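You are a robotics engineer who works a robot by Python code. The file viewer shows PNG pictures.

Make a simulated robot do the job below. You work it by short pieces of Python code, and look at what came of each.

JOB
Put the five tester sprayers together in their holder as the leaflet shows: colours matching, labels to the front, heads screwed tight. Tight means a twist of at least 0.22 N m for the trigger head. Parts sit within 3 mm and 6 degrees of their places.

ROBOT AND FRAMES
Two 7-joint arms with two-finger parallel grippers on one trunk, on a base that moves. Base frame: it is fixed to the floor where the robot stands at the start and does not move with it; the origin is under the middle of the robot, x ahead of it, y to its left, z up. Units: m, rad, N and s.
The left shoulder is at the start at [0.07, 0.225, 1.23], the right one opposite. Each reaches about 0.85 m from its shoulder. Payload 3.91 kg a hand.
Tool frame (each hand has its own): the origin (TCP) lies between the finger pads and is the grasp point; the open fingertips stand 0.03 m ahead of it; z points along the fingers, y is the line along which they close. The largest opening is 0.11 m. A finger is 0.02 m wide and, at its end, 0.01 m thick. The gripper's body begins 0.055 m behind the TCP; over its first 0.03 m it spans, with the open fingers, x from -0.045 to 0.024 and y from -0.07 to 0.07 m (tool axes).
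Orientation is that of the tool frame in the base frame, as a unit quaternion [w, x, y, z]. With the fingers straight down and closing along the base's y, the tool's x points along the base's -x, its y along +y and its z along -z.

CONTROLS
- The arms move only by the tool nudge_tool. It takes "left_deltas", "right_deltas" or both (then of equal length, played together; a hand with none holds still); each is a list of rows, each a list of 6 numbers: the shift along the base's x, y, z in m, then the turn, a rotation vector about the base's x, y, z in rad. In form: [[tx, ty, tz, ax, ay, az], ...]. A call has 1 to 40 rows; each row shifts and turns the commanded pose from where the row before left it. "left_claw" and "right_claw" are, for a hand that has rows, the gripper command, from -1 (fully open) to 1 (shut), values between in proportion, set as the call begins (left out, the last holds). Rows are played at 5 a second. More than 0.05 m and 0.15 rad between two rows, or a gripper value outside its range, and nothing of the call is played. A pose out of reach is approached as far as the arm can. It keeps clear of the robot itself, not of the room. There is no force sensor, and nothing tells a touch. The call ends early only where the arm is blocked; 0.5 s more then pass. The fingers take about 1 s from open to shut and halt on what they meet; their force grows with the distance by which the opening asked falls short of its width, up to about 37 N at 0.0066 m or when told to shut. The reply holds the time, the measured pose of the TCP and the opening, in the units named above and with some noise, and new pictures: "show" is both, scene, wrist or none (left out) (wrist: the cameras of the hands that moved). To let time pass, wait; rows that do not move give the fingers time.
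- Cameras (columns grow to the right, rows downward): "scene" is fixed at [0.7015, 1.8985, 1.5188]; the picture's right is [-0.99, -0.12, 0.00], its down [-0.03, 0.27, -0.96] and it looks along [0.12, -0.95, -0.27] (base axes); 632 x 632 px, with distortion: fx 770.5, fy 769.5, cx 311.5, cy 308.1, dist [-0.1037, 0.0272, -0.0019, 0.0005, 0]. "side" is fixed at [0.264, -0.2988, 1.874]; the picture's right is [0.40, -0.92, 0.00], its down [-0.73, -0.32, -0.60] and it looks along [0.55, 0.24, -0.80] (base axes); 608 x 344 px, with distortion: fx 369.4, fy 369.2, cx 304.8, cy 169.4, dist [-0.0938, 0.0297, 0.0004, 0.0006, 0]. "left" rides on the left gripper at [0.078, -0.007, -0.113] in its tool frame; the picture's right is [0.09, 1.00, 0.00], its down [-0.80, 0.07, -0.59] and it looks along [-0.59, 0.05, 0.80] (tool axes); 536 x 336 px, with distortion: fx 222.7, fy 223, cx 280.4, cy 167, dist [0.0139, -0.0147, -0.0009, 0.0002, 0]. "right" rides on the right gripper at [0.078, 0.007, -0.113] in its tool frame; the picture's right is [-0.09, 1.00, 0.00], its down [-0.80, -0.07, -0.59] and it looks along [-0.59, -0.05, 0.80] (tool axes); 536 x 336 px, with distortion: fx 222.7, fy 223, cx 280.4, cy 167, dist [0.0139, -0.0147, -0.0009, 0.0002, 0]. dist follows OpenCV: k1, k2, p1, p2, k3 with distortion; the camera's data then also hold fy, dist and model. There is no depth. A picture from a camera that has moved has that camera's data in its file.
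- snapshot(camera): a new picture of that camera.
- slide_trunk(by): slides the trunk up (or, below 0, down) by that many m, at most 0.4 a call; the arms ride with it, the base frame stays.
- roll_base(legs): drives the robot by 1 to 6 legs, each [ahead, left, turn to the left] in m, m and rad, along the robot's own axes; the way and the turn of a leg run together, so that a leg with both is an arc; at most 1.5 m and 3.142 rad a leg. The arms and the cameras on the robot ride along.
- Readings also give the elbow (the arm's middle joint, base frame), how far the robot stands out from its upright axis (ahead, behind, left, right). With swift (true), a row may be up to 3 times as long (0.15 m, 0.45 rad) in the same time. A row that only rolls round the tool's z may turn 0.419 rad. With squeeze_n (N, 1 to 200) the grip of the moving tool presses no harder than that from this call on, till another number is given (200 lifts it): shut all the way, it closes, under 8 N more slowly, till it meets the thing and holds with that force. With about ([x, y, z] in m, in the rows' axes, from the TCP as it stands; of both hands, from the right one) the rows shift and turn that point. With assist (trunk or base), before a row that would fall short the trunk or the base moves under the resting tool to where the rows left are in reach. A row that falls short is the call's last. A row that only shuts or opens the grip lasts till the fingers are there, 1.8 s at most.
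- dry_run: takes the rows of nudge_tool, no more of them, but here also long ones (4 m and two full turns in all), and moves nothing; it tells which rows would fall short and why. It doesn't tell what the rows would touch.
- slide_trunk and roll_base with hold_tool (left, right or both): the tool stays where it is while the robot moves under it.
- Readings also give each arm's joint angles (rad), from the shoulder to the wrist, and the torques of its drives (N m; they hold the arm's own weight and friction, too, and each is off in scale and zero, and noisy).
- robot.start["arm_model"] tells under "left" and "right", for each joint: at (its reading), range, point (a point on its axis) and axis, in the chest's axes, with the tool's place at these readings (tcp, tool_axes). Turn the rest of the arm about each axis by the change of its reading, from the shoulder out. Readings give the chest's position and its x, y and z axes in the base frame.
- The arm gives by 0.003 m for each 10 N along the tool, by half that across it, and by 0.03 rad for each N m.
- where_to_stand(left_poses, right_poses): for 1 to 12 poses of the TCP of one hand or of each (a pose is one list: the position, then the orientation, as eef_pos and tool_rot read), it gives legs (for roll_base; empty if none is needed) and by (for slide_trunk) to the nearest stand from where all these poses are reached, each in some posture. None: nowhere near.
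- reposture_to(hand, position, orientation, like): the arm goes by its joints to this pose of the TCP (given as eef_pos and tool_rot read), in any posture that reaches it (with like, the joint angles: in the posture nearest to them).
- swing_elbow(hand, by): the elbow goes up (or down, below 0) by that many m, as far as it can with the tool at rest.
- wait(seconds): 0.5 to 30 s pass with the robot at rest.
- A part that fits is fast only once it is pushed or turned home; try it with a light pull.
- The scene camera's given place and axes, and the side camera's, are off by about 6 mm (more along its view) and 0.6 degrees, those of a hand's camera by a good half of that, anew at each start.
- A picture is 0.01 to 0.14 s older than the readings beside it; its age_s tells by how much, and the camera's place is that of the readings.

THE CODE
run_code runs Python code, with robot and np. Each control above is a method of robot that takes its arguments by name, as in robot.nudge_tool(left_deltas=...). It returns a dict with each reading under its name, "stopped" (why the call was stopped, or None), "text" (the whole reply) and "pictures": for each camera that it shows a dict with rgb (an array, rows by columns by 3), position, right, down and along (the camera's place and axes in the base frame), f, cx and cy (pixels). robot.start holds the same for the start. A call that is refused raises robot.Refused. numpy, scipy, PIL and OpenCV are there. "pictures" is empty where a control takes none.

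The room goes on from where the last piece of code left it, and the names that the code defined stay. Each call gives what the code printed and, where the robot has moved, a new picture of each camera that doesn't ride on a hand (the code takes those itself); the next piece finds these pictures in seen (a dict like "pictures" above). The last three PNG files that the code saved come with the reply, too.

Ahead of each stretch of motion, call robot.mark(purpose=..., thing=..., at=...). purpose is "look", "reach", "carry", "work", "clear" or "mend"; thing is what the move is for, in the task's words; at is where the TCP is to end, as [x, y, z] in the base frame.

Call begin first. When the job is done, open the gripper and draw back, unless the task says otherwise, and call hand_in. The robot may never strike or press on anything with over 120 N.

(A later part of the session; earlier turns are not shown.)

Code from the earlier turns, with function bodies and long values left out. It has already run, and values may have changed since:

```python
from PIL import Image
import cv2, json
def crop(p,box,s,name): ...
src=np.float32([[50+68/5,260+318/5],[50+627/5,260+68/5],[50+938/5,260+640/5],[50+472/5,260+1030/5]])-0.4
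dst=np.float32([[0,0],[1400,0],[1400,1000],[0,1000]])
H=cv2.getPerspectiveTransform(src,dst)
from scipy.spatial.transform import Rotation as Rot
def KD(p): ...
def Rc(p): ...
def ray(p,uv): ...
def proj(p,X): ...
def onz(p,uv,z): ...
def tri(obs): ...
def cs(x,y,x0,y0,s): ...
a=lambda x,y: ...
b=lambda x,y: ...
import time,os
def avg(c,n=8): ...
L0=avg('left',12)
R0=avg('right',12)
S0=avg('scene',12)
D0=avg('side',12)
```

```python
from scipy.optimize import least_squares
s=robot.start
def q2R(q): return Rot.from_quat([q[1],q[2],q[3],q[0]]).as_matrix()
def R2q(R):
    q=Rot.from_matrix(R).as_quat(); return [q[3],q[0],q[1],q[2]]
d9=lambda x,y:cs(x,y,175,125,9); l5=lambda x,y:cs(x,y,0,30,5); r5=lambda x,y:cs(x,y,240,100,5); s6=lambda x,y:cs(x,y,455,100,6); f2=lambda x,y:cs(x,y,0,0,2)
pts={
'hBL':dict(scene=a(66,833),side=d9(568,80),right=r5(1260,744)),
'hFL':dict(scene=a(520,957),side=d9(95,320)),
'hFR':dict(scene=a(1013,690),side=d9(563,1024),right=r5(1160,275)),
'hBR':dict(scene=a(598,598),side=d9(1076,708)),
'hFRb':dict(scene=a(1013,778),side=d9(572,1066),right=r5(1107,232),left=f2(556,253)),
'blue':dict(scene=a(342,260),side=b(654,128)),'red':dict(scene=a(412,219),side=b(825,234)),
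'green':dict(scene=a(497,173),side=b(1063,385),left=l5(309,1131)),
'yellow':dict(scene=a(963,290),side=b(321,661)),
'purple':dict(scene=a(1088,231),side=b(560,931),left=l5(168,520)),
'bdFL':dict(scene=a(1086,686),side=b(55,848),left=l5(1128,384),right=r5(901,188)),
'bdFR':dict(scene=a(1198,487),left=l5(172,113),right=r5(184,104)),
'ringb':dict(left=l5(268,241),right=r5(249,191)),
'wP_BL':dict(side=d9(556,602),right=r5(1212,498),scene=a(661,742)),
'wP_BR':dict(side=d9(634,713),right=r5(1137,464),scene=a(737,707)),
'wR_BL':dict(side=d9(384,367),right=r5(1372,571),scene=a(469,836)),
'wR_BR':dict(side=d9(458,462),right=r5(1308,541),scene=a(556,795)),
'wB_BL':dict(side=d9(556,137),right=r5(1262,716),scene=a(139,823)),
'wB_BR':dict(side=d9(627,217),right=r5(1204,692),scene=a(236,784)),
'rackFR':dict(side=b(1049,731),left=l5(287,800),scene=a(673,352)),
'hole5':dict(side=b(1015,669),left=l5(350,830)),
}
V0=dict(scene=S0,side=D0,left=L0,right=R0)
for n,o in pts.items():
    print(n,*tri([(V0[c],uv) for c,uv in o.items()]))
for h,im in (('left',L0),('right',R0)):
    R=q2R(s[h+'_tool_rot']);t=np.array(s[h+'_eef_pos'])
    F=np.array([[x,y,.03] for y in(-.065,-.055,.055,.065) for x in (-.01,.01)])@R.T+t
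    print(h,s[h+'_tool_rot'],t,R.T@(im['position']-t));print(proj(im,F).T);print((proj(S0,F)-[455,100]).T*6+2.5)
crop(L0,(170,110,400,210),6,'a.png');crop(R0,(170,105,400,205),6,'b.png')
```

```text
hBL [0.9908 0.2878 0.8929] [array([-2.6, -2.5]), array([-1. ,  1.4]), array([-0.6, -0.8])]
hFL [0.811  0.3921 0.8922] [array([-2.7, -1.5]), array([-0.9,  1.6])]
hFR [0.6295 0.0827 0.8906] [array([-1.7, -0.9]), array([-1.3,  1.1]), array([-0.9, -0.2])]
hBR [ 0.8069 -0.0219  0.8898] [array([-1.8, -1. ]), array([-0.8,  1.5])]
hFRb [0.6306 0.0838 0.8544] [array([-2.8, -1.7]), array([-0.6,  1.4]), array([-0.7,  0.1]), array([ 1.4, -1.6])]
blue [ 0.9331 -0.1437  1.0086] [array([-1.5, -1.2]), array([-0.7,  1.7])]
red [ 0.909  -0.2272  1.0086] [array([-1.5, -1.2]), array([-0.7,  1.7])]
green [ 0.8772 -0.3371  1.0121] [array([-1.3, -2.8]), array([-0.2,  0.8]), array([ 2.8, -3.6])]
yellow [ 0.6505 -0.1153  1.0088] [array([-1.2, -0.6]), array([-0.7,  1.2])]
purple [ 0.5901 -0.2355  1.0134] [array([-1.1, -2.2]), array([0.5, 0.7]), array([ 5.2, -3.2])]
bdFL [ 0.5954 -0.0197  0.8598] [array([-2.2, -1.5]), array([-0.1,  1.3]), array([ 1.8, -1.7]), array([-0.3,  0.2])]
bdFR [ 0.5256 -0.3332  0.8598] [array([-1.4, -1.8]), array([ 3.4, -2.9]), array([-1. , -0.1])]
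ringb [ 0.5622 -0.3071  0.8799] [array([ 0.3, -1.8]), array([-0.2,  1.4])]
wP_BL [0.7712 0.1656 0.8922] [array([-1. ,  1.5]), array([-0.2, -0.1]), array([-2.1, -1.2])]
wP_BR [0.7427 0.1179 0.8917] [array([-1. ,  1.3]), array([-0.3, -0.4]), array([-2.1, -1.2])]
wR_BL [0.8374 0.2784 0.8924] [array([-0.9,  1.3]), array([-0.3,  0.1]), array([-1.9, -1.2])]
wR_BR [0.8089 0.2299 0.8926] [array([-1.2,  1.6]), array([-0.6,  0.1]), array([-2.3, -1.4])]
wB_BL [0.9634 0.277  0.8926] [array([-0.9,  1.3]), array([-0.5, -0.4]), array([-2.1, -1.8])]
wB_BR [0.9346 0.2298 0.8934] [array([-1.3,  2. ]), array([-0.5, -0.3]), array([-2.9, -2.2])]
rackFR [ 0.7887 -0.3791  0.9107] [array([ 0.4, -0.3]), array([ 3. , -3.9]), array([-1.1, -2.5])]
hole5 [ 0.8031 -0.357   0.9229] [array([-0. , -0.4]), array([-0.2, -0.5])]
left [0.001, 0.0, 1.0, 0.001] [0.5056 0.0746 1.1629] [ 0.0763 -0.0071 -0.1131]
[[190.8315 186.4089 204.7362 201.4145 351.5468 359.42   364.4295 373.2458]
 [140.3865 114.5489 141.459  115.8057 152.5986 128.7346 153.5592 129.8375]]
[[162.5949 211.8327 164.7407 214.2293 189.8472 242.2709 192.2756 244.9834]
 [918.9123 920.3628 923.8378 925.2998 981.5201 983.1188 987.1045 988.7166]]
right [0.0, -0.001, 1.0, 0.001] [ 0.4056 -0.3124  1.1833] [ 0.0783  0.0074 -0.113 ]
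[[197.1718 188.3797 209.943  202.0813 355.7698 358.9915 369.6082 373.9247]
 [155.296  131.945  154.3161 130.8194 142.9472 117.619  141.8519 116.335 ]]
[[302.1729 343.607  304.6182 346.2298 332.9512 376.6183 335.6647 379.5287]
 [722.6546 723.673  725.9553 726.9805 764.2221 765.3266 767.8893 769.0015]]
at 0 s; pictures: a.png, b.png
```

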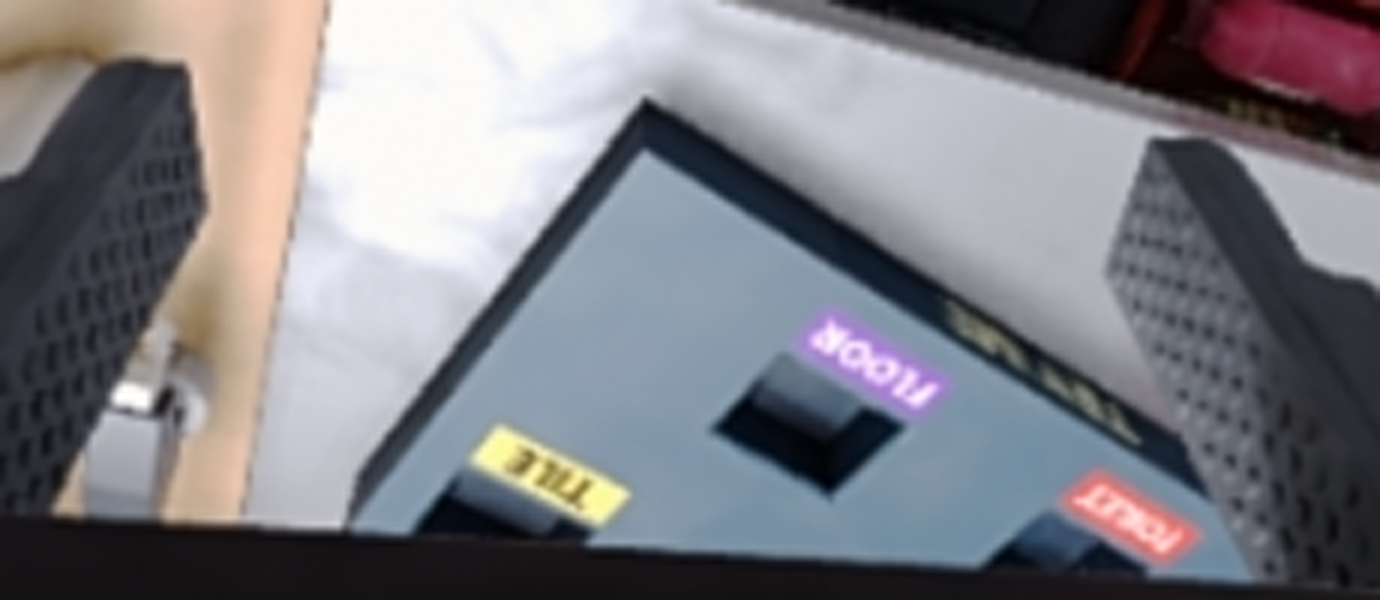

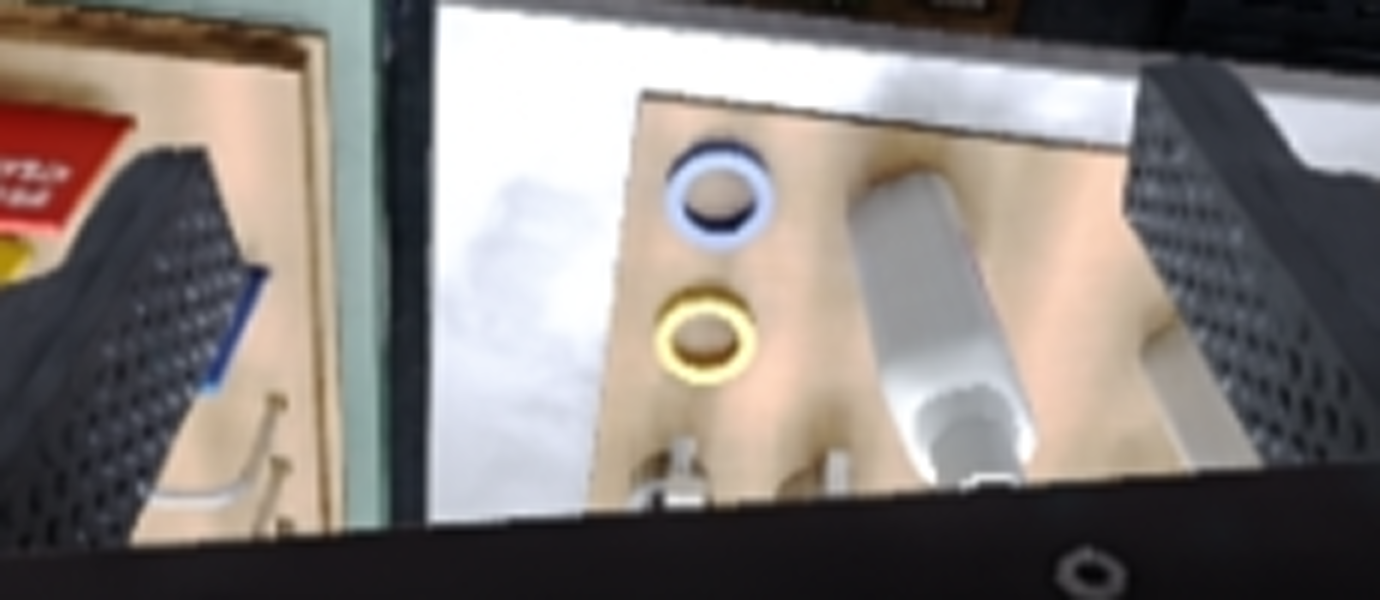

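```python
lib = r'''
import numpy as np, cv2
from PIL import Image
from scipy.spatial.transform import Rotation as Rot
from scipy.ndimage import map_coordinates, gaussian_filter1d
from scipy.optimize import least_squares
def rv(v): return cv2.Rodrigues(np.asarray(v,float))[0]
def Rz(t): c,s=np.cos(t),np.sin(t); return np.array([[c,-s,0],[s,c,0],[0,0,1.]])
def Ry(t): c,s=np.cos(t),np.sin(t); return np.array([[c,0,s],[0,1,0],[-s,0,c]])
def Rx(t): c,s=np.cos(t),np.sin(t); return np.array([[1,0,0],[0,c,-s],[0,s,c]])
def orth(M):
    u,s,vt=np.linalg.svd(np.array(M,float)); return u@vt
class View:
    def __init__(s,p,cam,name):
        s.cam=cam;s.name=name;s.rgb=p['rgb'];s.fl=np.asarray(p.get('fl',p['rgb']),np.float32)
        s.R=orth([p['right'],p['down'],p['along']]);s.t=np.array(p['position'],float)
        s.f=np.array([p['f'],p['fy']]);s.c=np.array([p['cx'],p['cy']]);s.d=np.array(p['dist'],float)
    def pose(s,G):
        c=G['cam_'+s.cam]
        k='v_'+s.name
        if k in G: c=c+G[k]
        return rv(c[3:])@s.R, s.t+s.R.T@c[:3]
    def proj(s,G,X):
        R,t=s.pose(G); Xc=(np.atleast_2d(X)-t)@R.T
        z=np.maximum(Xc[:,2],1e-4);x=Xc[:,0]/z;y=Xc[:,1]/z;r2=np.minimum(x*x+y*y,2.6);k1,k2,p1,p2,k3=s.d
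        k=1+k1*r2+k2*r2*r2
        return np.stack([x*k+2*p1*x*y+p2*(r2+2*x*x),y*k+p1*(r2+2*y*y)+2*p2*x*y],1)*s.f+s.c
    def ray(s,G,uv):
        K=np.array([[s.f[0],0,s.c[0]],[0,s.f[1],s.c[1]],[0,0,1]])
        x=cv2.undistortPointsIter(np.array([[uv]],float),K,s.d,None,None,(3,50,1e-9))[0,0]
        R,t=s.pose(G);v=R.T@np.array([x[0],x[1],1.]);return t,v/np.linalg.norm(v)
    def onz(s,G,uv,z):
        o,v=s.ray(G,uv);return o+v*(z-o[2])/v[2]
def triG(G,obs):
    A=np.zeros((3,3));b=np.zeros(3)
    for p,uv in obs:
        o,v=p.ray(G,uv);M=np.eye(3)-np.outer(v,v);A+=M;b+=M@o
    X=np.linalg.solve(A,b)
    return X,[np.round(p.proj(G,X)[0]-uv,1) for p,uv in obs]
class Ob:
    def __init__(s,view,fn,uv,n=None,sig=.5,tag='',sel=None):
        s.view=view;s.fn=fn;s.uv=np.atleast_2d(uv);s.n=n;s.sig=sig;s.tag=tag;s.sel=sel
    def res(s,G):
        X=np.atleast_2d(s.fn(G))
        if s.sel is not None:X=X[s.sel]
        e=s.view.proj(G,X)-s.uv
        return (e.ravel() if s.n is None else (e*s.n).sum(1))
class Track(dict):
    def __getitem__(s,k): s.used.add(k); return dict.__getitem__(s,k)
def solve(G,PR,obs,free,it=8,hub=1.5,verbose=True):
    free=[k for k in free]
    off={};n=0
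    for k in free: G[k]=np.atleast_1d(np.array(G[k],float)); off[k]=n;n+=len(G[k])
    deps=[]
    for o in obs:
        T=Track(G);T.used=set();o.res(T);deps.append([k for k in T.used if k in off])
    for i in range(it):
        A=np.zeros((n,n));b=np.zeros(n)
        for o,dp in zip(obs,deps):
            if not dp: continue
            r=o.res(G)/o.sig;J=[];idx=[]
            for k in dp:
                for j in range(len(G[k])):
                    G[k][j]+=1e-6;J.append((o.res(G)/o.sig-r)/1e-6);G[k][j]-=1e-6;idx.append(off[k]+j)
            J=np.array(J).T;w=1/(1+(r/hub)**2) if i>1 else np.minimum(1,hub/np.maximum(abs(r),1e-9))
            A[np.ix_(idx,idx)]+=J.T@(J*w[:,None]);b[idx]+=J.T@(r*w)
        for k in free:
            m,sg=PR.get(k,(G[k],1.));sg=np.ones(len(G[k]))*sg;ii=off[k]+np.arange(len(G[k]))
            A[ii,ii]+=1/sg**2;b[ii]+=(G[k]-m)/sg**2
        d=-np.linalg.solve(A,b)
        for k in free:G[k]=G[k]+d[off[k]:off[k]+len(G[k])]
        if np.abs(d).max()<3e-6 and i>2:break
    sd=np.sqrt(np.diag(np.linalg.inv(A)))
    SD={k:sd[off[k]:off[k]+len(G[k])] for k in free}
    if verbose:
        for k in free:
            if verbose==2 or not k.startswith('v_'):print(k,np.round(G[k],4),'+-',np.round(SD[k],4))
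    return SD
def edges(G,view,fn,rng=2.,thr=8,pol=0,mask=None,sig=.5,tag='',w=None,gam=1.):
    """fn gives a polyline of 3D points; pol>0: brighter to the image-normal side"""
    X=fn(G);uv=view.proj(G,X);t=np.gradient(uv,axis=0);L=np.linalg.norm(t,axis=1);t/=np.maximum(L,1e-9)[:,None];nr=np.stack([t[:,1],-t[:,0]],1)
    ss=np.arange(-rng-1.5,rng+1.51,.125);h,wd=view.fl.shape[:2]
    prof=0
    for k in(-.5,0,.5):
        p=uv[:,None]+nr[:,None]*ss[None,:,None]+k*t[:,None]
        prof=prof+np.stack([map_coordinates(view.fl[...,c],[p[...,1],p[...,0]],order=1,mode='nearest') for c in range(3)],-1)/3
    if gam!=1: prof=255*(np.maximum(prof,0)/255)**gam
    g=gaussian_filter1d(prof,4,axis=1,order=1,mode='nearest')*8
    if w is not None:
        m=g@np.array(w,float); m=np.abs(m) if pol==0 else m*pol
    else: m=np.sqrt((g**2).mean(-1)) if pol==0 else g.mean(-1)*pol
    ok=np.abs(ss)<=rng;i0=np.argmax(ok);i1=len(ss)-i0
    j=np.argmax(m[:,i0:i1],1)+i0;ar=np.arange(len(j))
    y0,y1,y2=m[ar,j-1],m[ar,j],m[ar,j+1]
    dd=ss[j]+.125*np.clip((y0-y2)/(2*(y0-2*y1+y2)-1e-9),-1,1)
    sel=(y1>thr)&(j>i0)&(j<i1-1)&(uv[:,0]>2)&(uv[:,0]<wd-3)&(uv[:,1]>2)&(uv[:,1]<h-3)
    if mask is not None: sel&=mask(uv)
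    if getattr(view,'free',None) is not None:
        sel&=view.free[np.clip(np.round(uv[:,1]).astype(int),0,h-1),np.clip(np.round(uv[:,0]).astype(int),0,wd-1)]
    if sel.sum()<2:return []
    sp=np.clip(np.median(L),.05,3)
    return [Ob(view,fn,(uv+nr*dd[:,None])[sel],nr[sel],sig*max(1,np.sqrt(2/sp)),tag,sel)]
def overlay(G,view,box,sc,name,curves=(),obs=(),gain=1.):
    x0,y0,x1,y1=box
    im=cv2.resize(np.ascontiguousarray(np.clip(255*(view.fl[y0:y1,x0:x1]/255)**(1/gain),0,255).astype(np.uint8)),None,fx=sc,fy=sc,interpolation=cv2.INTER_CUBIC)
    T=lambda uv:np.round(np.clip(((uv-[x0,y0]+.5)*sc-.5),-3e3,6e3)*16).astype(np.int32)
    for c in curves:
        X=c(G) if callable(c) else c
        uv=T(view.proj(G,X))
        if len(uv)==1: cv2.circle(im,tuple(int(q) for q in uv[0]),48,(255,0,255),1,cv2.LINE_AA,4)
        else: cv2.polylines(im,[uv],False,(255,0,255),1,cv2.LINE_AA,4)
    for o in obs:
        if o.view is view:
            for p in T(o.uv):cv2.circle(im,(int(p[0]),int(p[1])),20,(0,255,0),-1,cv2.LINE_AA,4)
    if name:Image.fromarray(im).save(name)
    return im
def seg(a,b,n=10,m=.12):
    t=np.linspace(m,1-m,n)[:,None];return np.array(a)*(1-t)+np.array(b)*t
def circ(c,r,n=36,a0=0,a1=2*np.pi):
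    t=np.linspace(a0,a1,n);return np.array(c)+np.stack([r*np.cos(t),r*np.sin(t),0*t],1)
'''
open('lib.py','w').write(lib);exec(lib)
G={};PR={}
def par(k,v,sg):
    G[k]=np.atleast_1d(np.array(v,float));PR[k]=(G[k].copy(),np.array(sg,float))
for c in('scene','side'):par('cam_'+c,np.zeros(6),[.006,.006,.01,.01,.01,.01])
for c in('left','right'):par('cam_'+c,np.zeros(6),[.003,.003,.005,.006,.006,.006])
W={c:View(V0[c],c,c+'0') for c in V0}
# nominal camera in the tool frame
CT={}
for h,sg in(('left',1),('right',-1)):
    CT[h]=(orth([[sg*.0889,.996,0],[-.8017,sg*.0715,-.5935],[-.5911,sg*.0528,.8048]]),np.array([.078,-sg*.007,-.113]))
def toolof(v):
    Rct,tc=CT[v.cam];R=v.R.T@Rct;return R,v.t-R@tc
for h in CT: R,t=toolof(W[h]);print(h,t,R2q(R))
par('fing',[.01,.03],[.0005,.001])
def tip(v,sx,sy,gap,out=0):
    R,t=toolof(v);return lambda G:R@np.array([sx*G['fing'][0],sy*(gap/2+out),G['fing'][1]])+t
obs=[]
for n,o in pts.items():
    par('p_'+n,tri([(V0[c],uv) for c,uv in o.items()])[0],1)
    for c,uv in o.items():obs.append(Ob(W[c],lambda G,n=n:G['p_'+n],uv,sig=.5,tag=n))
la=lambda x,y:cs(x,y,170,110,6);ra=lambda x,y:cs(x,y,170,105,6)
fo=[]
for h,f,L in(('left',la,[(186,66),(208,212),(1149,140),(1106,272)]),('right',ra,[(203,149),(243,260),(1141,68),(1124,212)])):
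    for (sx,sy),p in zip([(1,-1),(-1,-1),(1,1),(-1,1)],L):fo.append(Ob(W[h],tip(W[h],sx,sy,.11),f(*p),sig=.4,tag='tip'))
for h,L in(('left',[(199,1011),(252,1012)]),('right',[(341,788),(385,790)])):
    for sx,p in zip((-1,1),L):fo.append(Ob(W['scene'],tip(W[h],sx,1,.11,.01),s6(*p),sig=.4,tag='tip'))
SD=solve(G,PR,obs+fo,list(G))
for o in obs+fo:
    r=o.res(G)
    if abs(r).max()>.7 or o.tag=='tip':print(o.tag,o.view.cam,r)
crop(S0,(500,470,632,632),5,'a.png')
```

```text
left [0.507  0.0746 1.1628] [np.float64(-0.00034665593707684745), np.float64(0.0002202200280209756), np.float64(0.9999989837484652), np.float64(0.0013652233654469366)]
right [ 0.4054 -0.3123  1.1833] [np.float64(0.0003639112821724907), np.float64(0.00023241290127317356), np.float64(0.999999758292196), np.float64(0.0005449480448981014)]
cam_scene [-0.0042 -0.0035  0.0039 -0.0046 -0.0005 -0.0062] +- [0.0037 0.0037 0.008  0.0022 0.002  0.0035]
cam_side [ 0.0022 -0.0025 -0.0032  0.0038  0.0013  0.0032] +- [0.0045 0.0043 0.0039 0.0041 0.0042 0.0028]
cam_left [-0.0002 -0.0018  0.0035 -0.0009  0.0029 -0.0045] +- [0.0006 0.0008 0.0009 0.0039 0.003  0.0018]
cam_right [-0.0004  0.001  -0.0001  0.0029  0.0013 -0.0026] +- [0.0005 0.0008 0.0009 0.0034 0.0025 0.002 ]
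fing [0.0094 0.03  ] +- [0.0001 0.0009]
p_hBL [0.9901 0.2829 0.899 ] +- [0.0024 0.0024 0.0027]
p_hFL [0.8106 0.3868 0.8985] +- [0.0019 0.0028 0.0023]
p_hFR [0.6293 0.0778 0.8977] +- [0.0014 0.0017 0.0019]
p_hBR [ 0.8065 -0.0261  0.8981] +- [0.0019 0.0021 0.0024]
p_hFRb [0.6299 0.0799 0.8604] +- [0.0014 0.0012 0.002 ]
p_blue [ 0.9319 -0.1466  1.0176] +- [0.0023 0.0021 0.0026]
p_red [ 0.9079 -0.2298  1.018 ] +- [0.0023 0.0022 0.0026]
p_green [ 0.876  -0.3392  1.0161] +- [0.0022 0.0021 0.0025]
p_yellow [ 0.6502 -0.1194  1.0171] +- [0.0015 0.0019 0.002 ]
p_purple [ 0.5895 -0.2367  1.0173] +- [0.0011 0.0017 0.0018]
p_bdFL [ 0.5949 -0.0226  0.8656] +- [0.0013 0.0011 0.0019]
p_bdFR [ 0.526  -0.3318  0.8662] +- [0.0013 0.0013 0.0021]
p_ringb [ 0.5628 -0.3077  0.878 ] +- [0.0015 0.0013 0.0024]
p_wP_BL [0.7708 0.16   0.8988] +- [0.0017 0.0019 0.0021]
p_wP_BR [0.7423 0.1125 0.8984] +- [0.0016 0.0018 0.0021]
p_wR_BL [0.8373 0.2725 0.8986] +- [0.0019 0.0022 0.0023]
p_wR_BR [0.8085 0.2244 0.899 ] +- [0.0018 0.0021 0.0022]
p_wB_BL [0.9632 0.2718 0.8991] +- [0.0023 0.0024 0.0026]
p_wB_BR [0.9335 0.2246 0.8996] +- [0.0022 0.0022 0.0025]
p_rackFR [ 0.7881 -0.3802  0.9165] +- [0.0021 0.0024 0.0027]
p_hole5 [ 0.804  -0.3605  0.9175] +- [0.0025 0.0025 0.0031]
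rackFR side [ 0.2577 -1.3219]
tip left [ 0.2137 -0.0235]
tip left [-0.0989 -0.214 ]
tip left [ 0.1151 -0.0966]
tip left [-0.2532  0.4296]
tip right [-0.3197 -0.0937]
tip right [0.3731 3.5956]
tip right [0.1173 0.0176]
tip right [-0.1477 -0.057 ]
tip scene [ 0.0522 -0.099 ]
tip scene [-0.5224 -0.0851]
tip scene [0.2612 0.0682]
tip scene [-0.202 -0.126]
at 0 s; pictures: a.png
```

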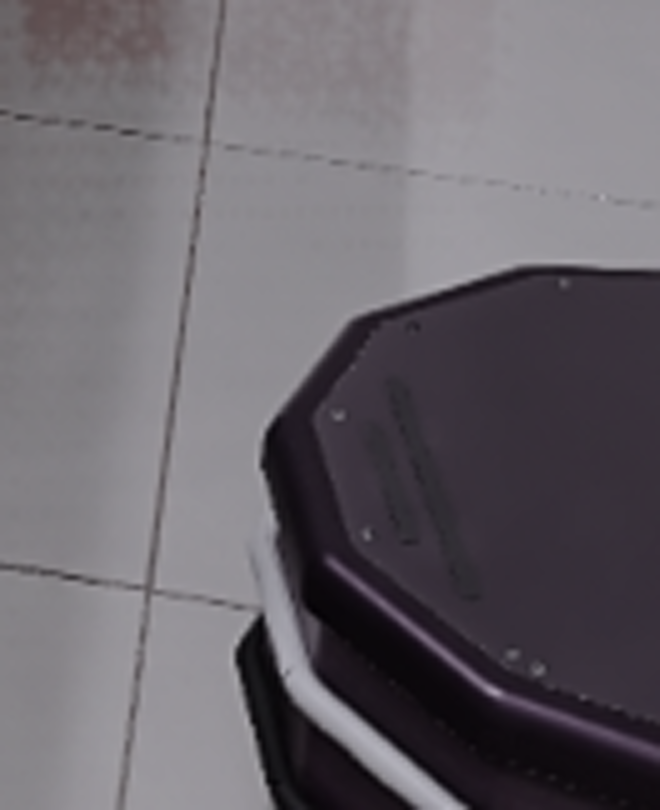

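```python
c=(G['p_hBL']+G['p_hFL']+G['p_hFR']+G['p_hBR'])/4
e=G['p_hBL']-G['p_hFL']+G['p_hBR']-G['p_hFR'];yaw=np.arctan2(e[1],e[0]);print(c,np.degrees(yaw),np.linalg.norm(e)/2,np.linalg.norm(G['p_hFL']-G['p_hFR']))
for k in G:
    if k.startswith('p_w'):print(k,Rz(-yaw)@(G[k]-c))
par('hold',[c[0],c[1],yaw],1);par('hz',c[2],1);par('hdim',[.104,.18,.038],.01)
par('wrow',[.058,-.052,.13],.02);par('wdim',[.024,.028],.01)
WELL={'blue':(0,1),'green':(0,0),'yellow':(0,-1),'red':(1,.5),'purple':(1,-.5)}
def hw(G,X,k='hold'): 
    h=G[k];return np.array(X)@Rz(h[2]).T+[h[0],h[1],G['hz'][0]]
def wellc(G,n):r,j=WELL[n];return np.array([G['wrow'][r],j*G['wrow'][2],0])
CORN=[(1,1),(-1,1),(-1,-1),(1,-1)]
def hedge(i,k='hold',n=30,low=0):
    def fn(G):
        d=G['hdim'];A,B=CORN[i],CORN[(i+1)%4]
        return hw(G,seg([A[0]*d[0],A[1]*d[1],-low*d[2]],[B[0]*d[0],B[1]*d[1],-low*d[2]],n,.04),k)
    return fn
def wedge(w,i,k='hold',n=8):
    def fn(G):
        d=G['wdim'];A,B=CORN[i],CORN[(i+1)%4]
        return hw(G,wellc(G,w)+seg([A[0]*d[0],A[1]*d[1],0],[B[0]*d[0],B[1]*d[1],0],n,.15),k)
    return fn
# masks for the gripper in the hand cameras
def polyfree(v,polys):
    m=np.ones(v.fl.shape[:2],np.uint8)
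    for p in polys:cv2.fillPoly(m,[np.int32(p)],0)
    v.free=m>0
def gripmask(v,gap,extra=()):
    R,t=toolof(v);ps=[]
    def box(x,y,z):
        X=np.array([[i,j,k] for i in x for j in y for k in z])@R.T+t
        ps.append(cv2.convexHull(np.int32(np.round(v.proj(G,X))))[:,0])
    for sg in(-1,1):
        box((-.011,.011),(sg*(gap/2-.001),sg*(gap/2+.011)),(0,.031));box((-.012,.012),(sg*(gap/2-.001),sg*(gap/2+.018)),(-.055,.003))
    box((-.03,.026),(-.066,.066),(-.09,-.054))
    polyfree(v,ps+list(extra)); v.free=cv2.erode(v.free.astype(np.uint8),np.ones((3,3)))>0
for h in CT:gripmask(W[h],.11)
def holder_obs(v,k='hold',rng=2,wells=WELL,outer=range(4)):
    o=[]
    for i in outer:o+=edges(G,v,hedge(i,k),rng=rng,tag='h%d'%i,sig=.35)
    for w in wells:
        for i in (0,2,3):o+=edges(G,v,wedge(w,i,k),rng=rng,tag='w'+w+str(i),sig=.35)
    return o
cv=[hedge(i) for i in range(4)]+[wedge(w,i) for w in WELL for i in range(4)]
for it in range(3):
    ho=sum([holder_obs(v,rng=[2.5,1.5,1.2][it]) for v in W.values()],[])
    solve(G,PR,obs+fo+ho,list(G),verbose=False)
SD=solve(G,PR,obs+fo+ho,list(G),verbose=False)
for k in G:
    if not k.startswith('p_'):print(k,G[k],SD[k])
overlay(G,W['scene'],(270,330,440,420),8,'a.png',cv,ho)
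overlay(G,W['side'],(175,125,305,250),8,'b.png',cv,ho)
i1=overlay(G,W['left'],(220,115,390,215),6,None,cv,ho);i2=overlay(G,W['right'],(430,135,536,255),5,None,cv,ho)
Image.fromarray(np.hstack([i1,i2])).save('c.png')
```

```text
[0.8091 0.1804 0.8983] -30.227173193384424 0.20637908500164145 0.358273624183067
p_wP_BL [-0.0229 -0.0369  0.0005]
p_wP_BR [-0.0236 -0.0923  0.0001]
p_wR_BL [-0.0221  0.0938  0.0003]
p_wR_BR [-0.0227  0.0377  0.0007]
p_wB_BL [0.087  0.1566 0.0008]
p_wB_BR [0.0852 0.1008 0.0013]
cam_scene [-0.0025 -0.0039  0.0047 -0.0037  0.0002 -0.0039] [0.0032 0.002  0.0061 0.001  0.0017 0.0011]
cam_side [-0.0007 -0.0045 -0.004   0.0058 -0.0019  0.0048] [0.0033 0.0031 0.0029 0.0025 0.0031 0.0019]
cam_left [-0.0005 -0.0022  0.0032  0.002   0.0014 -0.0065] [0.0004 0.0007 0.0008 0.0019 0.0023 0.0014]
cam_right [-0.0002  0.0012  0.0001  0.0017  0.0028 -0.0032] [0.0003 0.0007 0.0009 0.0023 0.0013 0.0017]
fing [0.0094 0.03  ] [0.0001 0.0009]
hold [ 0.8098  0.1797 -0.533 ] [0.0012 0.001  0.0017]
hz [0.8979] [0.0013]
hdim [0.1043 0.1791 0.038 ] [0.0003 0.0005 0.01  ]
wrow [ 0.0598 -0.0494  0.1296] [0.0082 0.0082 0.0004]
wdim [0.0255 0.0286] [0.0082 0.0001]
at 0 s; pictures: a.png, b.png, c.png
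```

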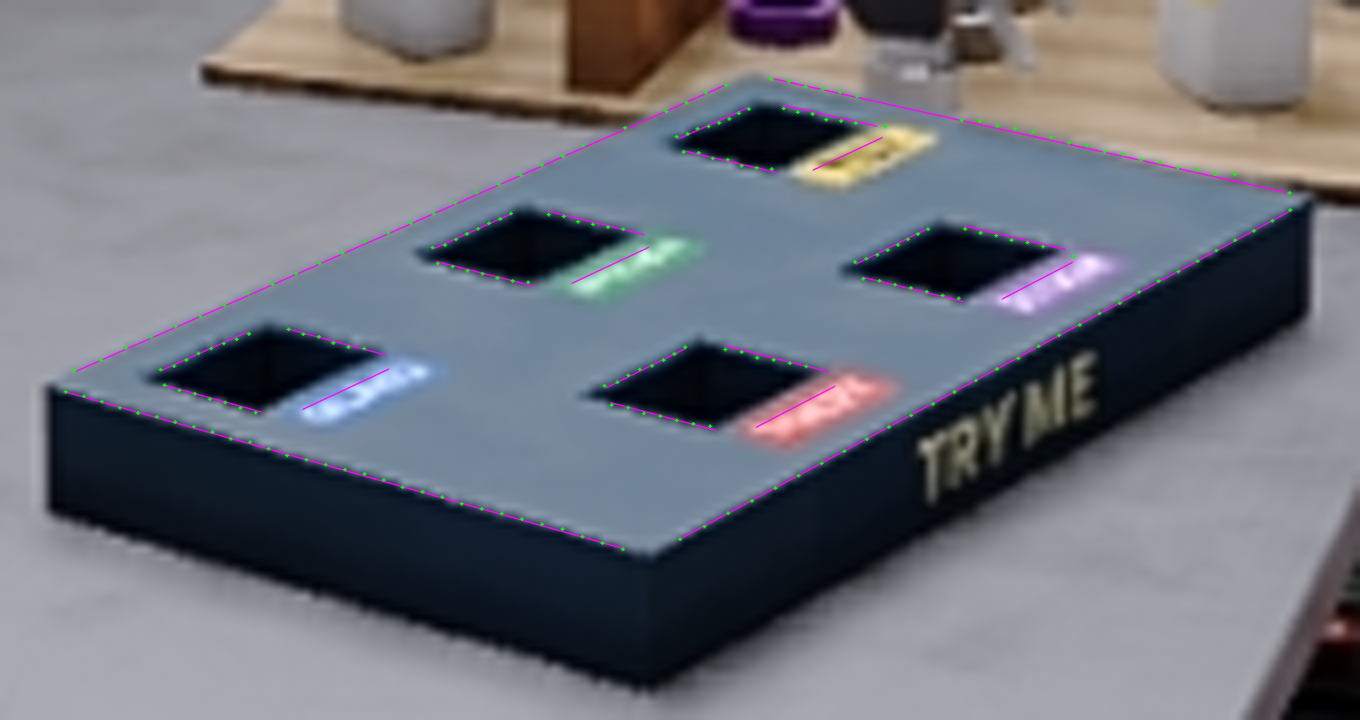

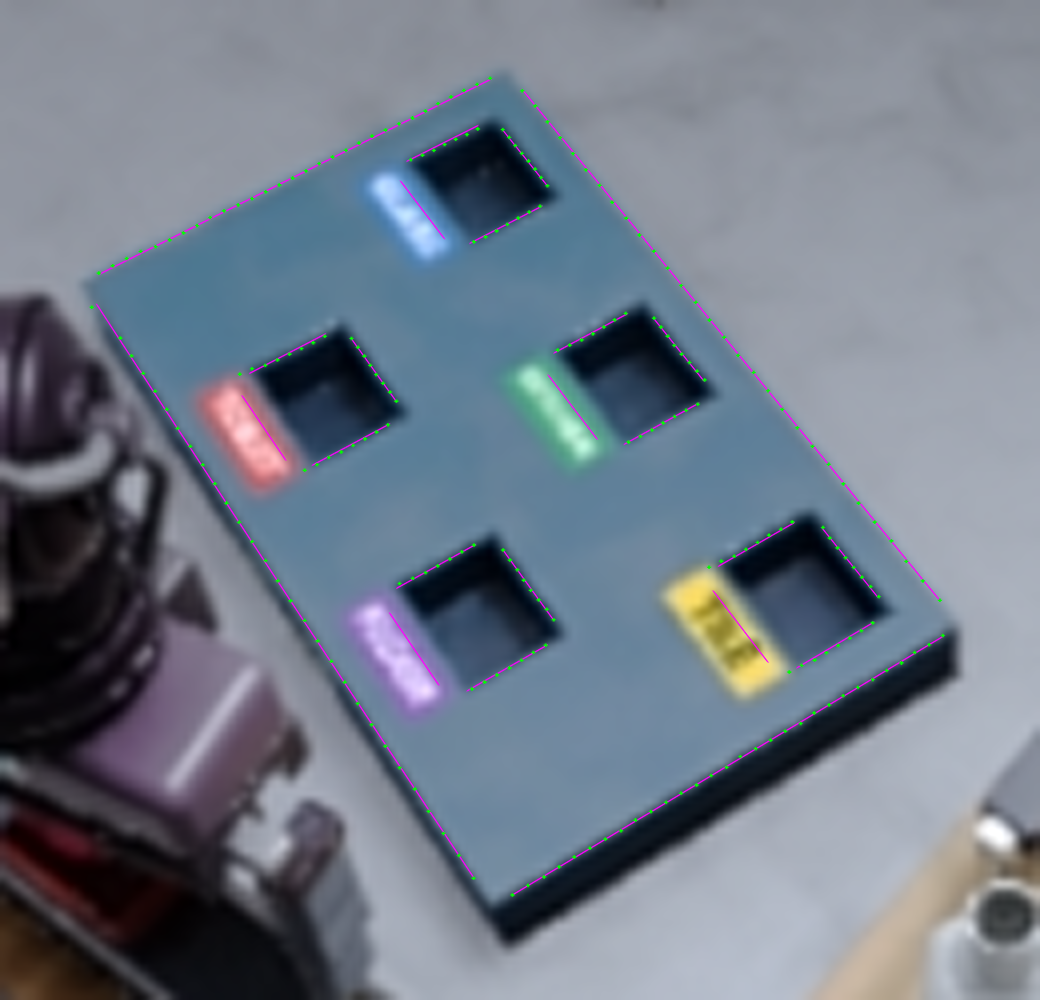

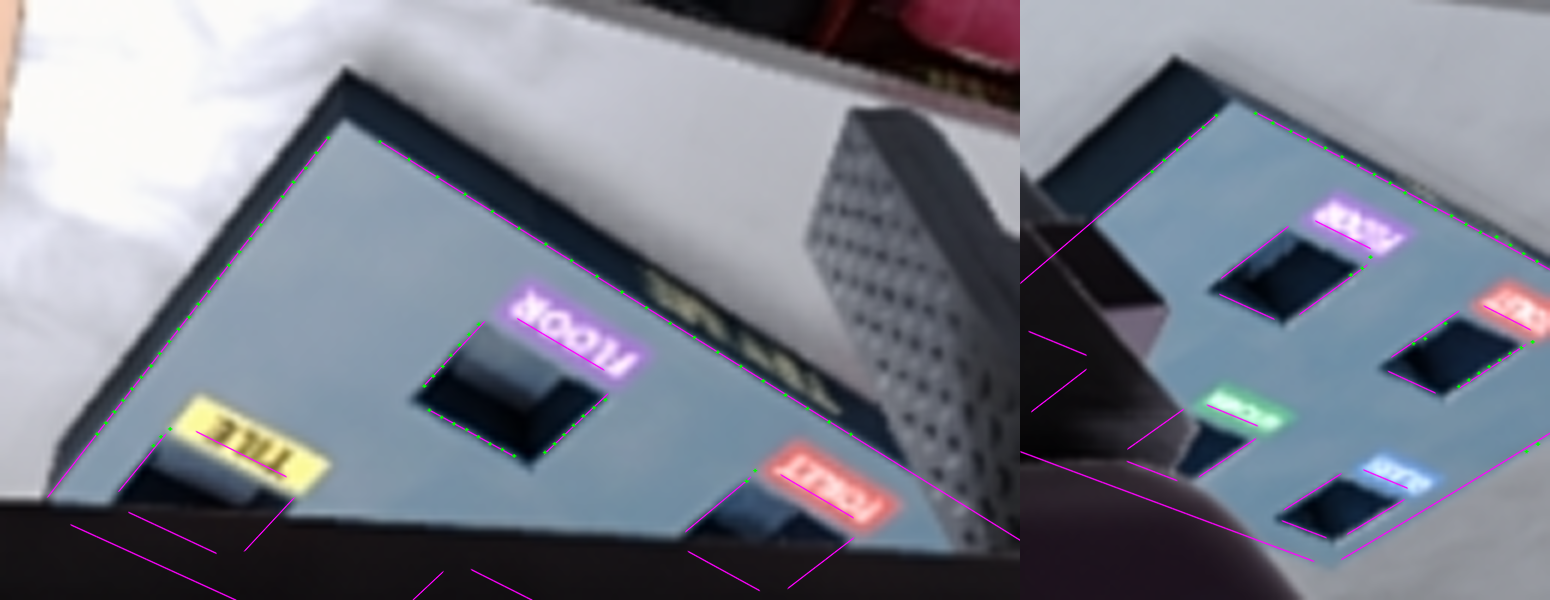

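```python
G['wdim'][0]=.0215;G['wrow'][:2]+=.004;PR['wdim']=(G['wdim'].copy(),np.array([.0005,.001]))
par('bz',.866,.01) # board top
par('bdim',[.020,.027,.008],.005) # half depth, half width, corner radius
par('bh',[.108,.124,.151],.01) # shoulder start, neck start, top
par('neck',[.0095,.0115],.003)
par('lab',[.019,.035,.09],.01)
BY=dict(blue=40,red=-40,green=85,yellow=25,purple=100)
for n in BY:par('b_'+n,[*G['p_'+n][:2],np.radians(BY[n])],[.01,.01,.5])
def bw(G,k,X):
    if callable(k): return k(G,X)
    p=G[k];return np.array(X)@Rz(p[2]).T+[p[0],p[1],p[3] if len(p)>3 else G['bz'][0]]
def blab(k,i,n=14):
    def fn(G):
        w,z0,z1=G['lab'];d=G['bdim'][0];C=[(d,w,z1),(d,-w,z1),(d,-w,z0),(d,w,z0)]
        return bw(G,k,seg(C[i],C[(i+1)%4],n,.1))
    return fn
def bmouth(k,j,n=30,a0=0,a1=2*np.pi): return lambda G:bw(G,k,circ([0,0,G['bh'][2]],G['neck'][j],n,a0,a1))
def rrect(G,z):
    d,w,r=G['bdim'];o=[]
    for i,(sx,sy) in enumerate(CORN):o.append(circ([sx*(d-r),sy*(w-r),z],r,8,i*np.pi/2,(i+1)*np.pi/2))
    o.append(o[0][:1]);return np.vstack(o)
def bring(k,top): return lambda G:bw(G,k,rrect(G,G['bh'][0]*top))
def bsil(k,v,side,z0=.01,z1=.1,n=20,neck=False):
    def fn(G):
        O=bw(G,k,np.vstack([np.zeros(3),np.eye(3)]));R=(O[1:]-O[0]).T;c=R.T@(v.pose(G)[1]-O[0])
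        d,w,r=G['bdim'];best=None
        for sx,sy in (CORN if not neck else [(0,0)]):
            q=np.array([sx*(d-r),sy*(w-r)]);rr=G['neck'][1] if neck else r;e=q-c[:2];L=np.linalg.norm(e)
            an=np.arctan2(e[1],e[0])+side*np.arcsin(rr/L);rel=(an-np.arctan2(-c[1],-c[0])+np.pi)%(2*np.pi)-np.pi
            if best is None or side*rel>best[0]:best=(side*rel,q+side*rr*np.array([-np.sin(an),np.cos(an)]))
        q=best[1];return bw(G,k,seg([*q,z0],[*q,z1],n,0))
    return fn
def bcur(k,v): return [blab(k,i) for i in range(4)]+[bmouth(k,0),bmouth(k,1),bring(k,0),bring(k,1)]+[bsil(k,v,s) for s in(-1,1)]+[bsil(k,v,s,.126,.149,6,True) for s in(-1,1)]
def showb(o=()):
    for v,box,sc,nm in((W['scene'],(305,260,465,350),9,'a.png'),(W['side'],(280,150,420,300),8,'b.png'),(W['left'],(10,60,200,190),7,'c.png')):
        overlay(G,v,box,sc,nm,sum([bcur('b_'+n,v) for n in BY],[]),o)
showb()
```

```text
at 0 s; pictures: a.png, b.png, c.png
```

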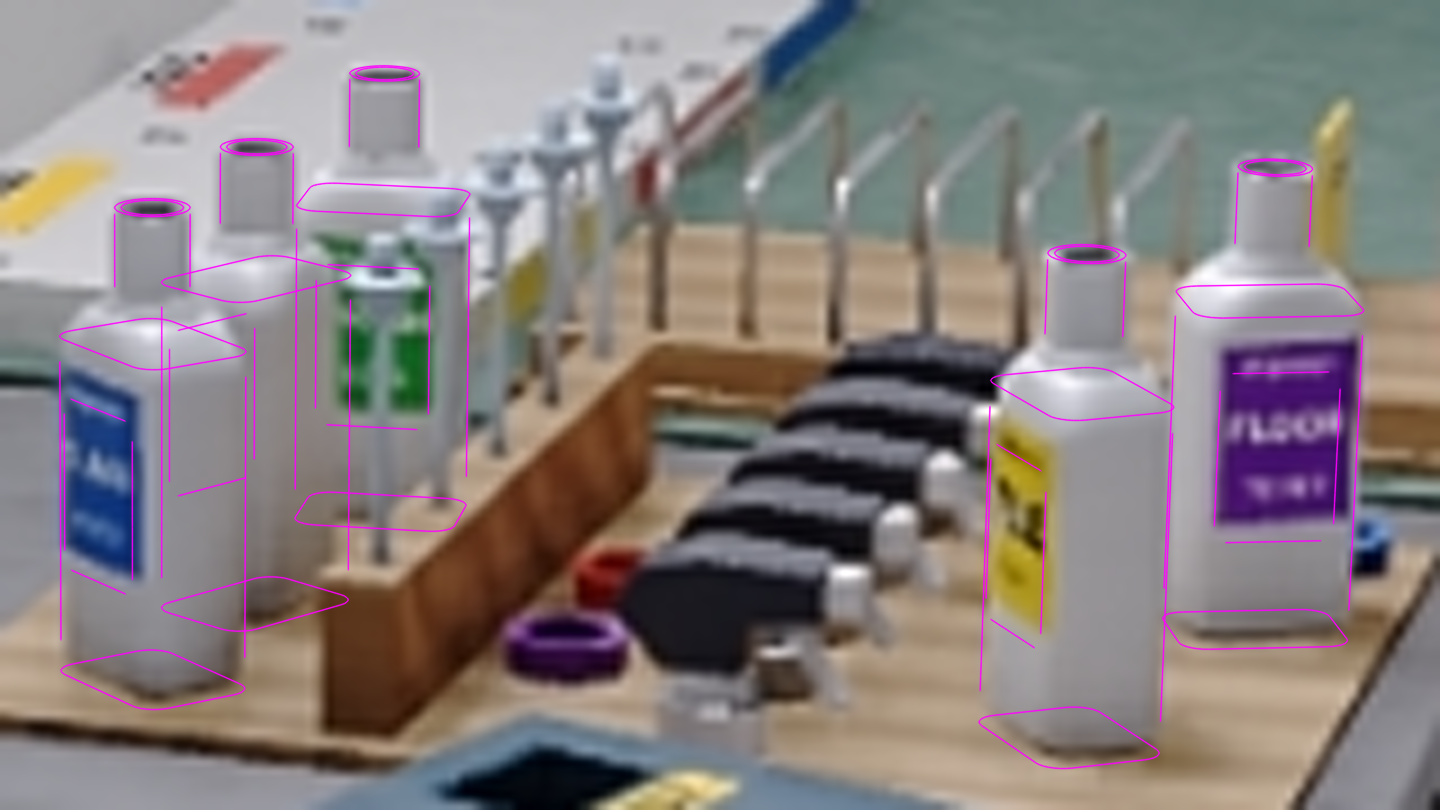

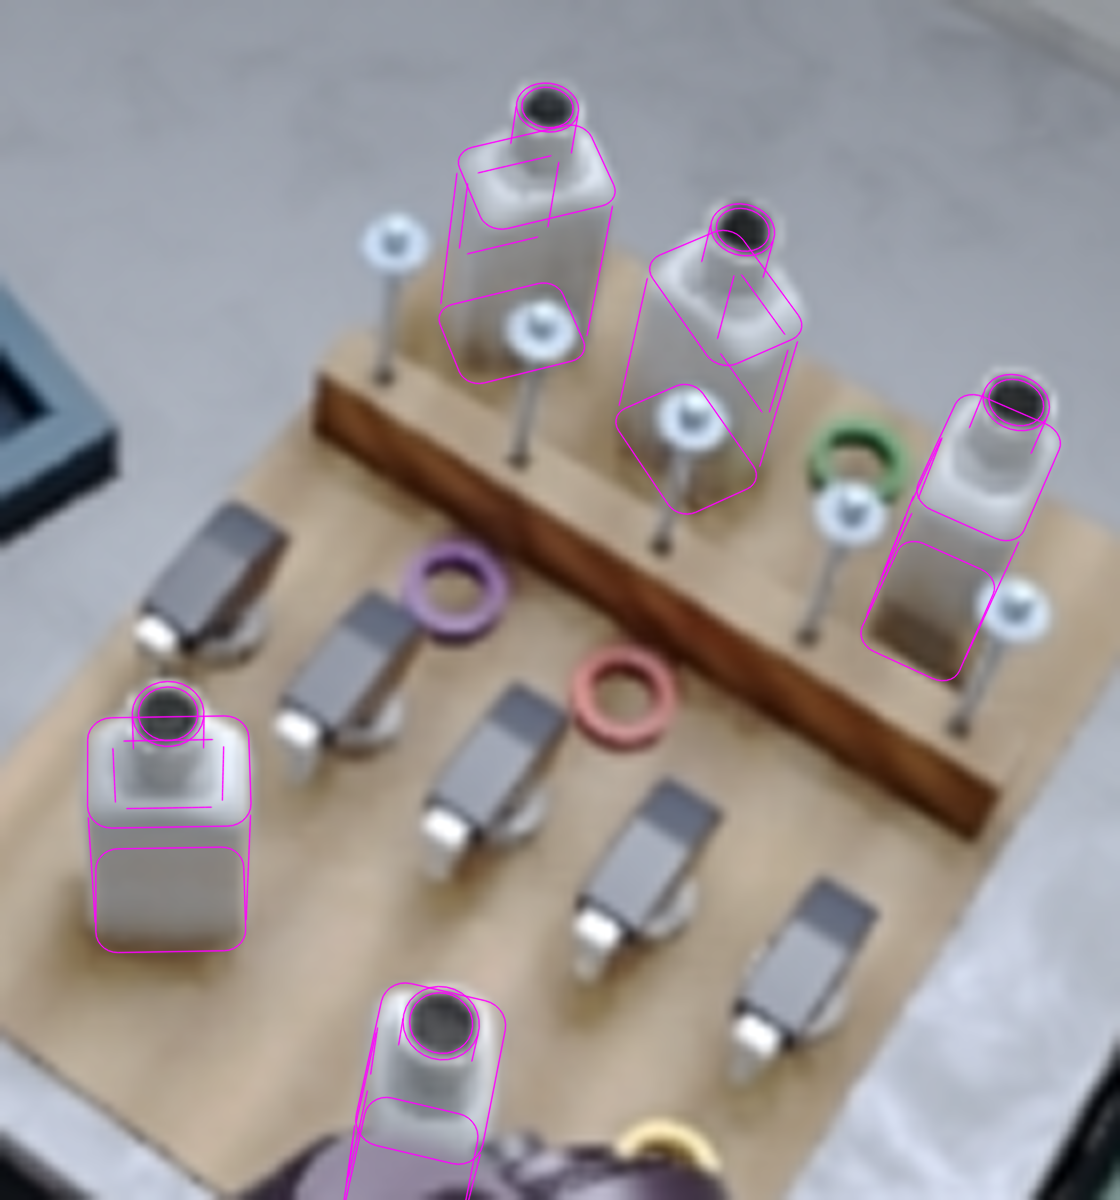

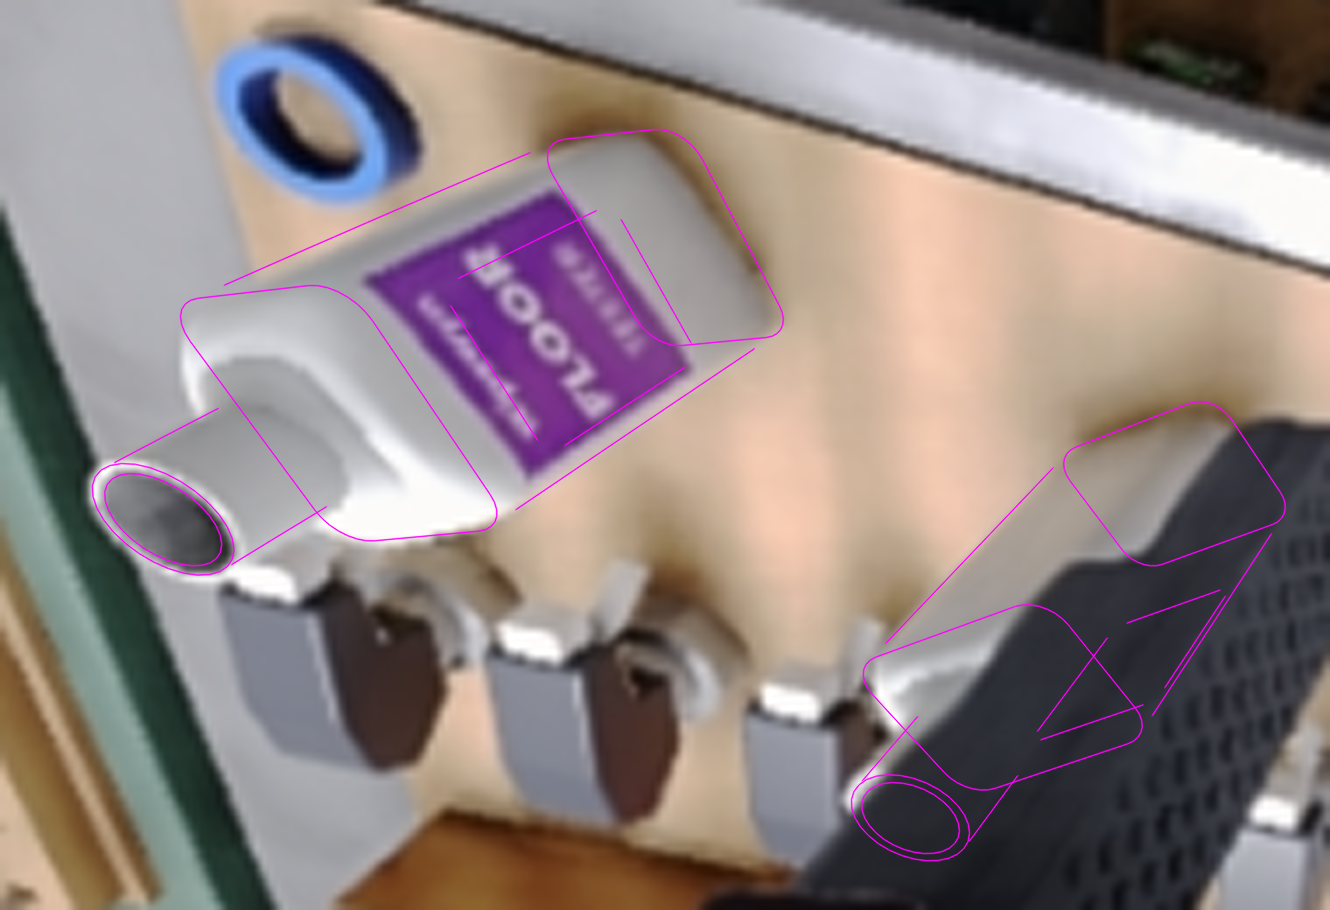

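```python
s9=lambda x,y:cs(x,y,305,260,9);l7=lambda x,y:cs(x,y,10,60,7);d8=lambda x,y:cs(x,y,280,150,8)
def labc(k,sy,top): return lambda G:bw(G,k,[[G['bdim'][0],sy*G['lab'][0],G['lab'][2 if top else 1]]])
po=[]
for n,v,f,L in(('purple','scene',s9,[(-1,1,1225,347),(1,1,1359,341),(-1,0,1217,525),(1,0,1350,518)]),('purple','left',l7,[(1,1,361,279),(1,0,558,187),(-1,0,693,371),(-1,1,529,481)]),
  ('blue','scene',s9,[(1,1,140,397),(1,0,141,581),(-1,1,62,365),(-1,0,63,548)]),('yellow','scene',s9,[(1,1,1052,443),(1,0,1046,635),(-1,1,994,412)]),('green','scene',s9,[(-1,1,312,236),(1,0,428,413)])):
    for sy,top,x,y in L:po.append(Ob(W[v],labc('b_'+n,sy,top),f(x,y),sig=.5,tag='lc'+n))
for n in BY:
    for c,uv in pts[n].items():po.append(Ob(W[c],lambda G,n=n:bw(G,'b_'+n,[[0,0,G['bh'][2]]]),uv,sig=.4,tag='m'+n))
for n in('bdFL','bdFR'):
    for c,uv in pts[n].items():po.append(Ob(W[c],lambda G,n=n:np.r_[G['p_'+n][:2],G['bz']],uv,sig=.5,tag=n))
obs=[o for o in obs if o.tag not in BY and o.tag not in('bdFL','bdFR')]
solve(G,PR,obs+fo+ho+po,list(G),verbose=False)
for it in range(3):
    bo=[];r=[1.5,1.2,1][it]
    for n,v in(('purple','left'),('purple','scene'),('blue','scene'),('yellow','scene')):
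        for i in range(4):bo+=edges(G,W[v],blab('b_'+n,i),rng=r,tag='lab'+n,sig=.4)
    for n,v,sides in(('purple','left',(-1,1)),('purple','right',(-1,1)),('yellow','scene',(-1,1)),('blue','scene',(-1,)),('yellow','side',(-1,1)),('red','side',(-1,1)),('blue','side',(-1,1)),('green','side',(-1,1)),('purple','scene',(-1,1)),('green','scene',(-1,1))):
        for sd in sides:bo+=edges(G,W[v],bsil('b_'+n,W[v],sd),rng=r,thr=5,tag='sil'+n,sig=.4)
    for n in BY:
        for v in('side','left'):
            if v=='left' and n!='purple':continue
            bo+=edges(G,W[v],bmouth('b_'+n,0),rng=1,tag='mo'+n,sig=.3)
        for sd in(-1,1):bo+=edges(G,W['scene'],bsil('b_'+n,W['scene'],sd,.126,.148,8,True),rng=1,thr=5,tag='nk'+n,sig=.3)
    for sd in(-1,1):bo+=edges(G,W['left'],bsil('b_purple',W['left'],sd,.126,.148,8,True),rng=1.5,thr=5,tag='nk',sig=.3)
    SD=solve(G,PR,obs+fo+ho+po+bo,list(G),verbose=False)
for k in G:
    if not k.startswith('p_'):print(k,G[k],SD[k])
print({n:np.degrees(G['b_'+n][2]).round(1) for n in BY})
showb(bo)
```

```text
cam_scene [-0.0037 -0.0052 -0.004  -0.0031  0.0009 -0.0054] [0.0029 0.0019 0.0044 0.0009 0.0015 0.0008]
cam_side [-0.0014 -0.0063 -0.0062  0.0062 -0.0035  0.0042] [0.0016 0.0022 0.0017 0.0019 0.0017 0.0015]
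cam_left [-0.0005 -0.0028  0.003   0.0057  0.0014 -0.0065] [0.0003 0.0006 0.0008 0.0012 0.0017 0.0012]
cam_right [ 0.      0.0009  0.0003  0.0029  0.0037 -0.0043] [0.0003 0.0007 0.0009 0.0021 0.0011 0.0016]
fing [0.0094 0.0301] [0.0001 0.0009]
hold [ 0.812   0.18   -0.5341] [0.0008 0.0008 0.0017]
hz [0.8973] [0.0012]
hdim [0.1048 0.1796 0.038 ] [0.0002 0.0004 0.01  ]
wrow [ 0.0642 -0.0454  0.1298] [0.0006 0.0006 0.0003]
wdim [0.0215 0.0287] [0.0005 0.0001]
bz [0.8642] [0.0014]
bdim [0.0192 0.0264 0.0069] [0.0002 0.0002 0.0008]
bh [0.108 0.124 0.152] [0.01   0.01   0.0008]
neck [0.0101 0.0123] [0.0001 0.0001]
lab [0.0226 0.042  0.1001] [0.0001 0.0008 0.0008]
b_blue [ 0.9351 -0.1485  0.6905] [0.0011 0.0009 0.0131]
b_red [ 0.9112 -0.2318 -0.7664] [0.0011 0.0009 0.0668]
b_green [ 0.8791 -0.3418  1.4823] [0.0011 0.0009 0.0238]
b_yellow [ 0.6508 -0.1195  0.3711] [0.0006 0.0005 0.0107]
b_purple [ 0.5913 -0.2378  1.9079] [0.0006 0.0004 0.0053]
{'blue': np.float64(39.6), 'red': np.float64(-43.9), 'green': np.float64(84.9), 'yellow': np.float64(21.3), 'purple': np.float64(109.3)}
at 0 s; pictures: a.png, b.png, c.png
```

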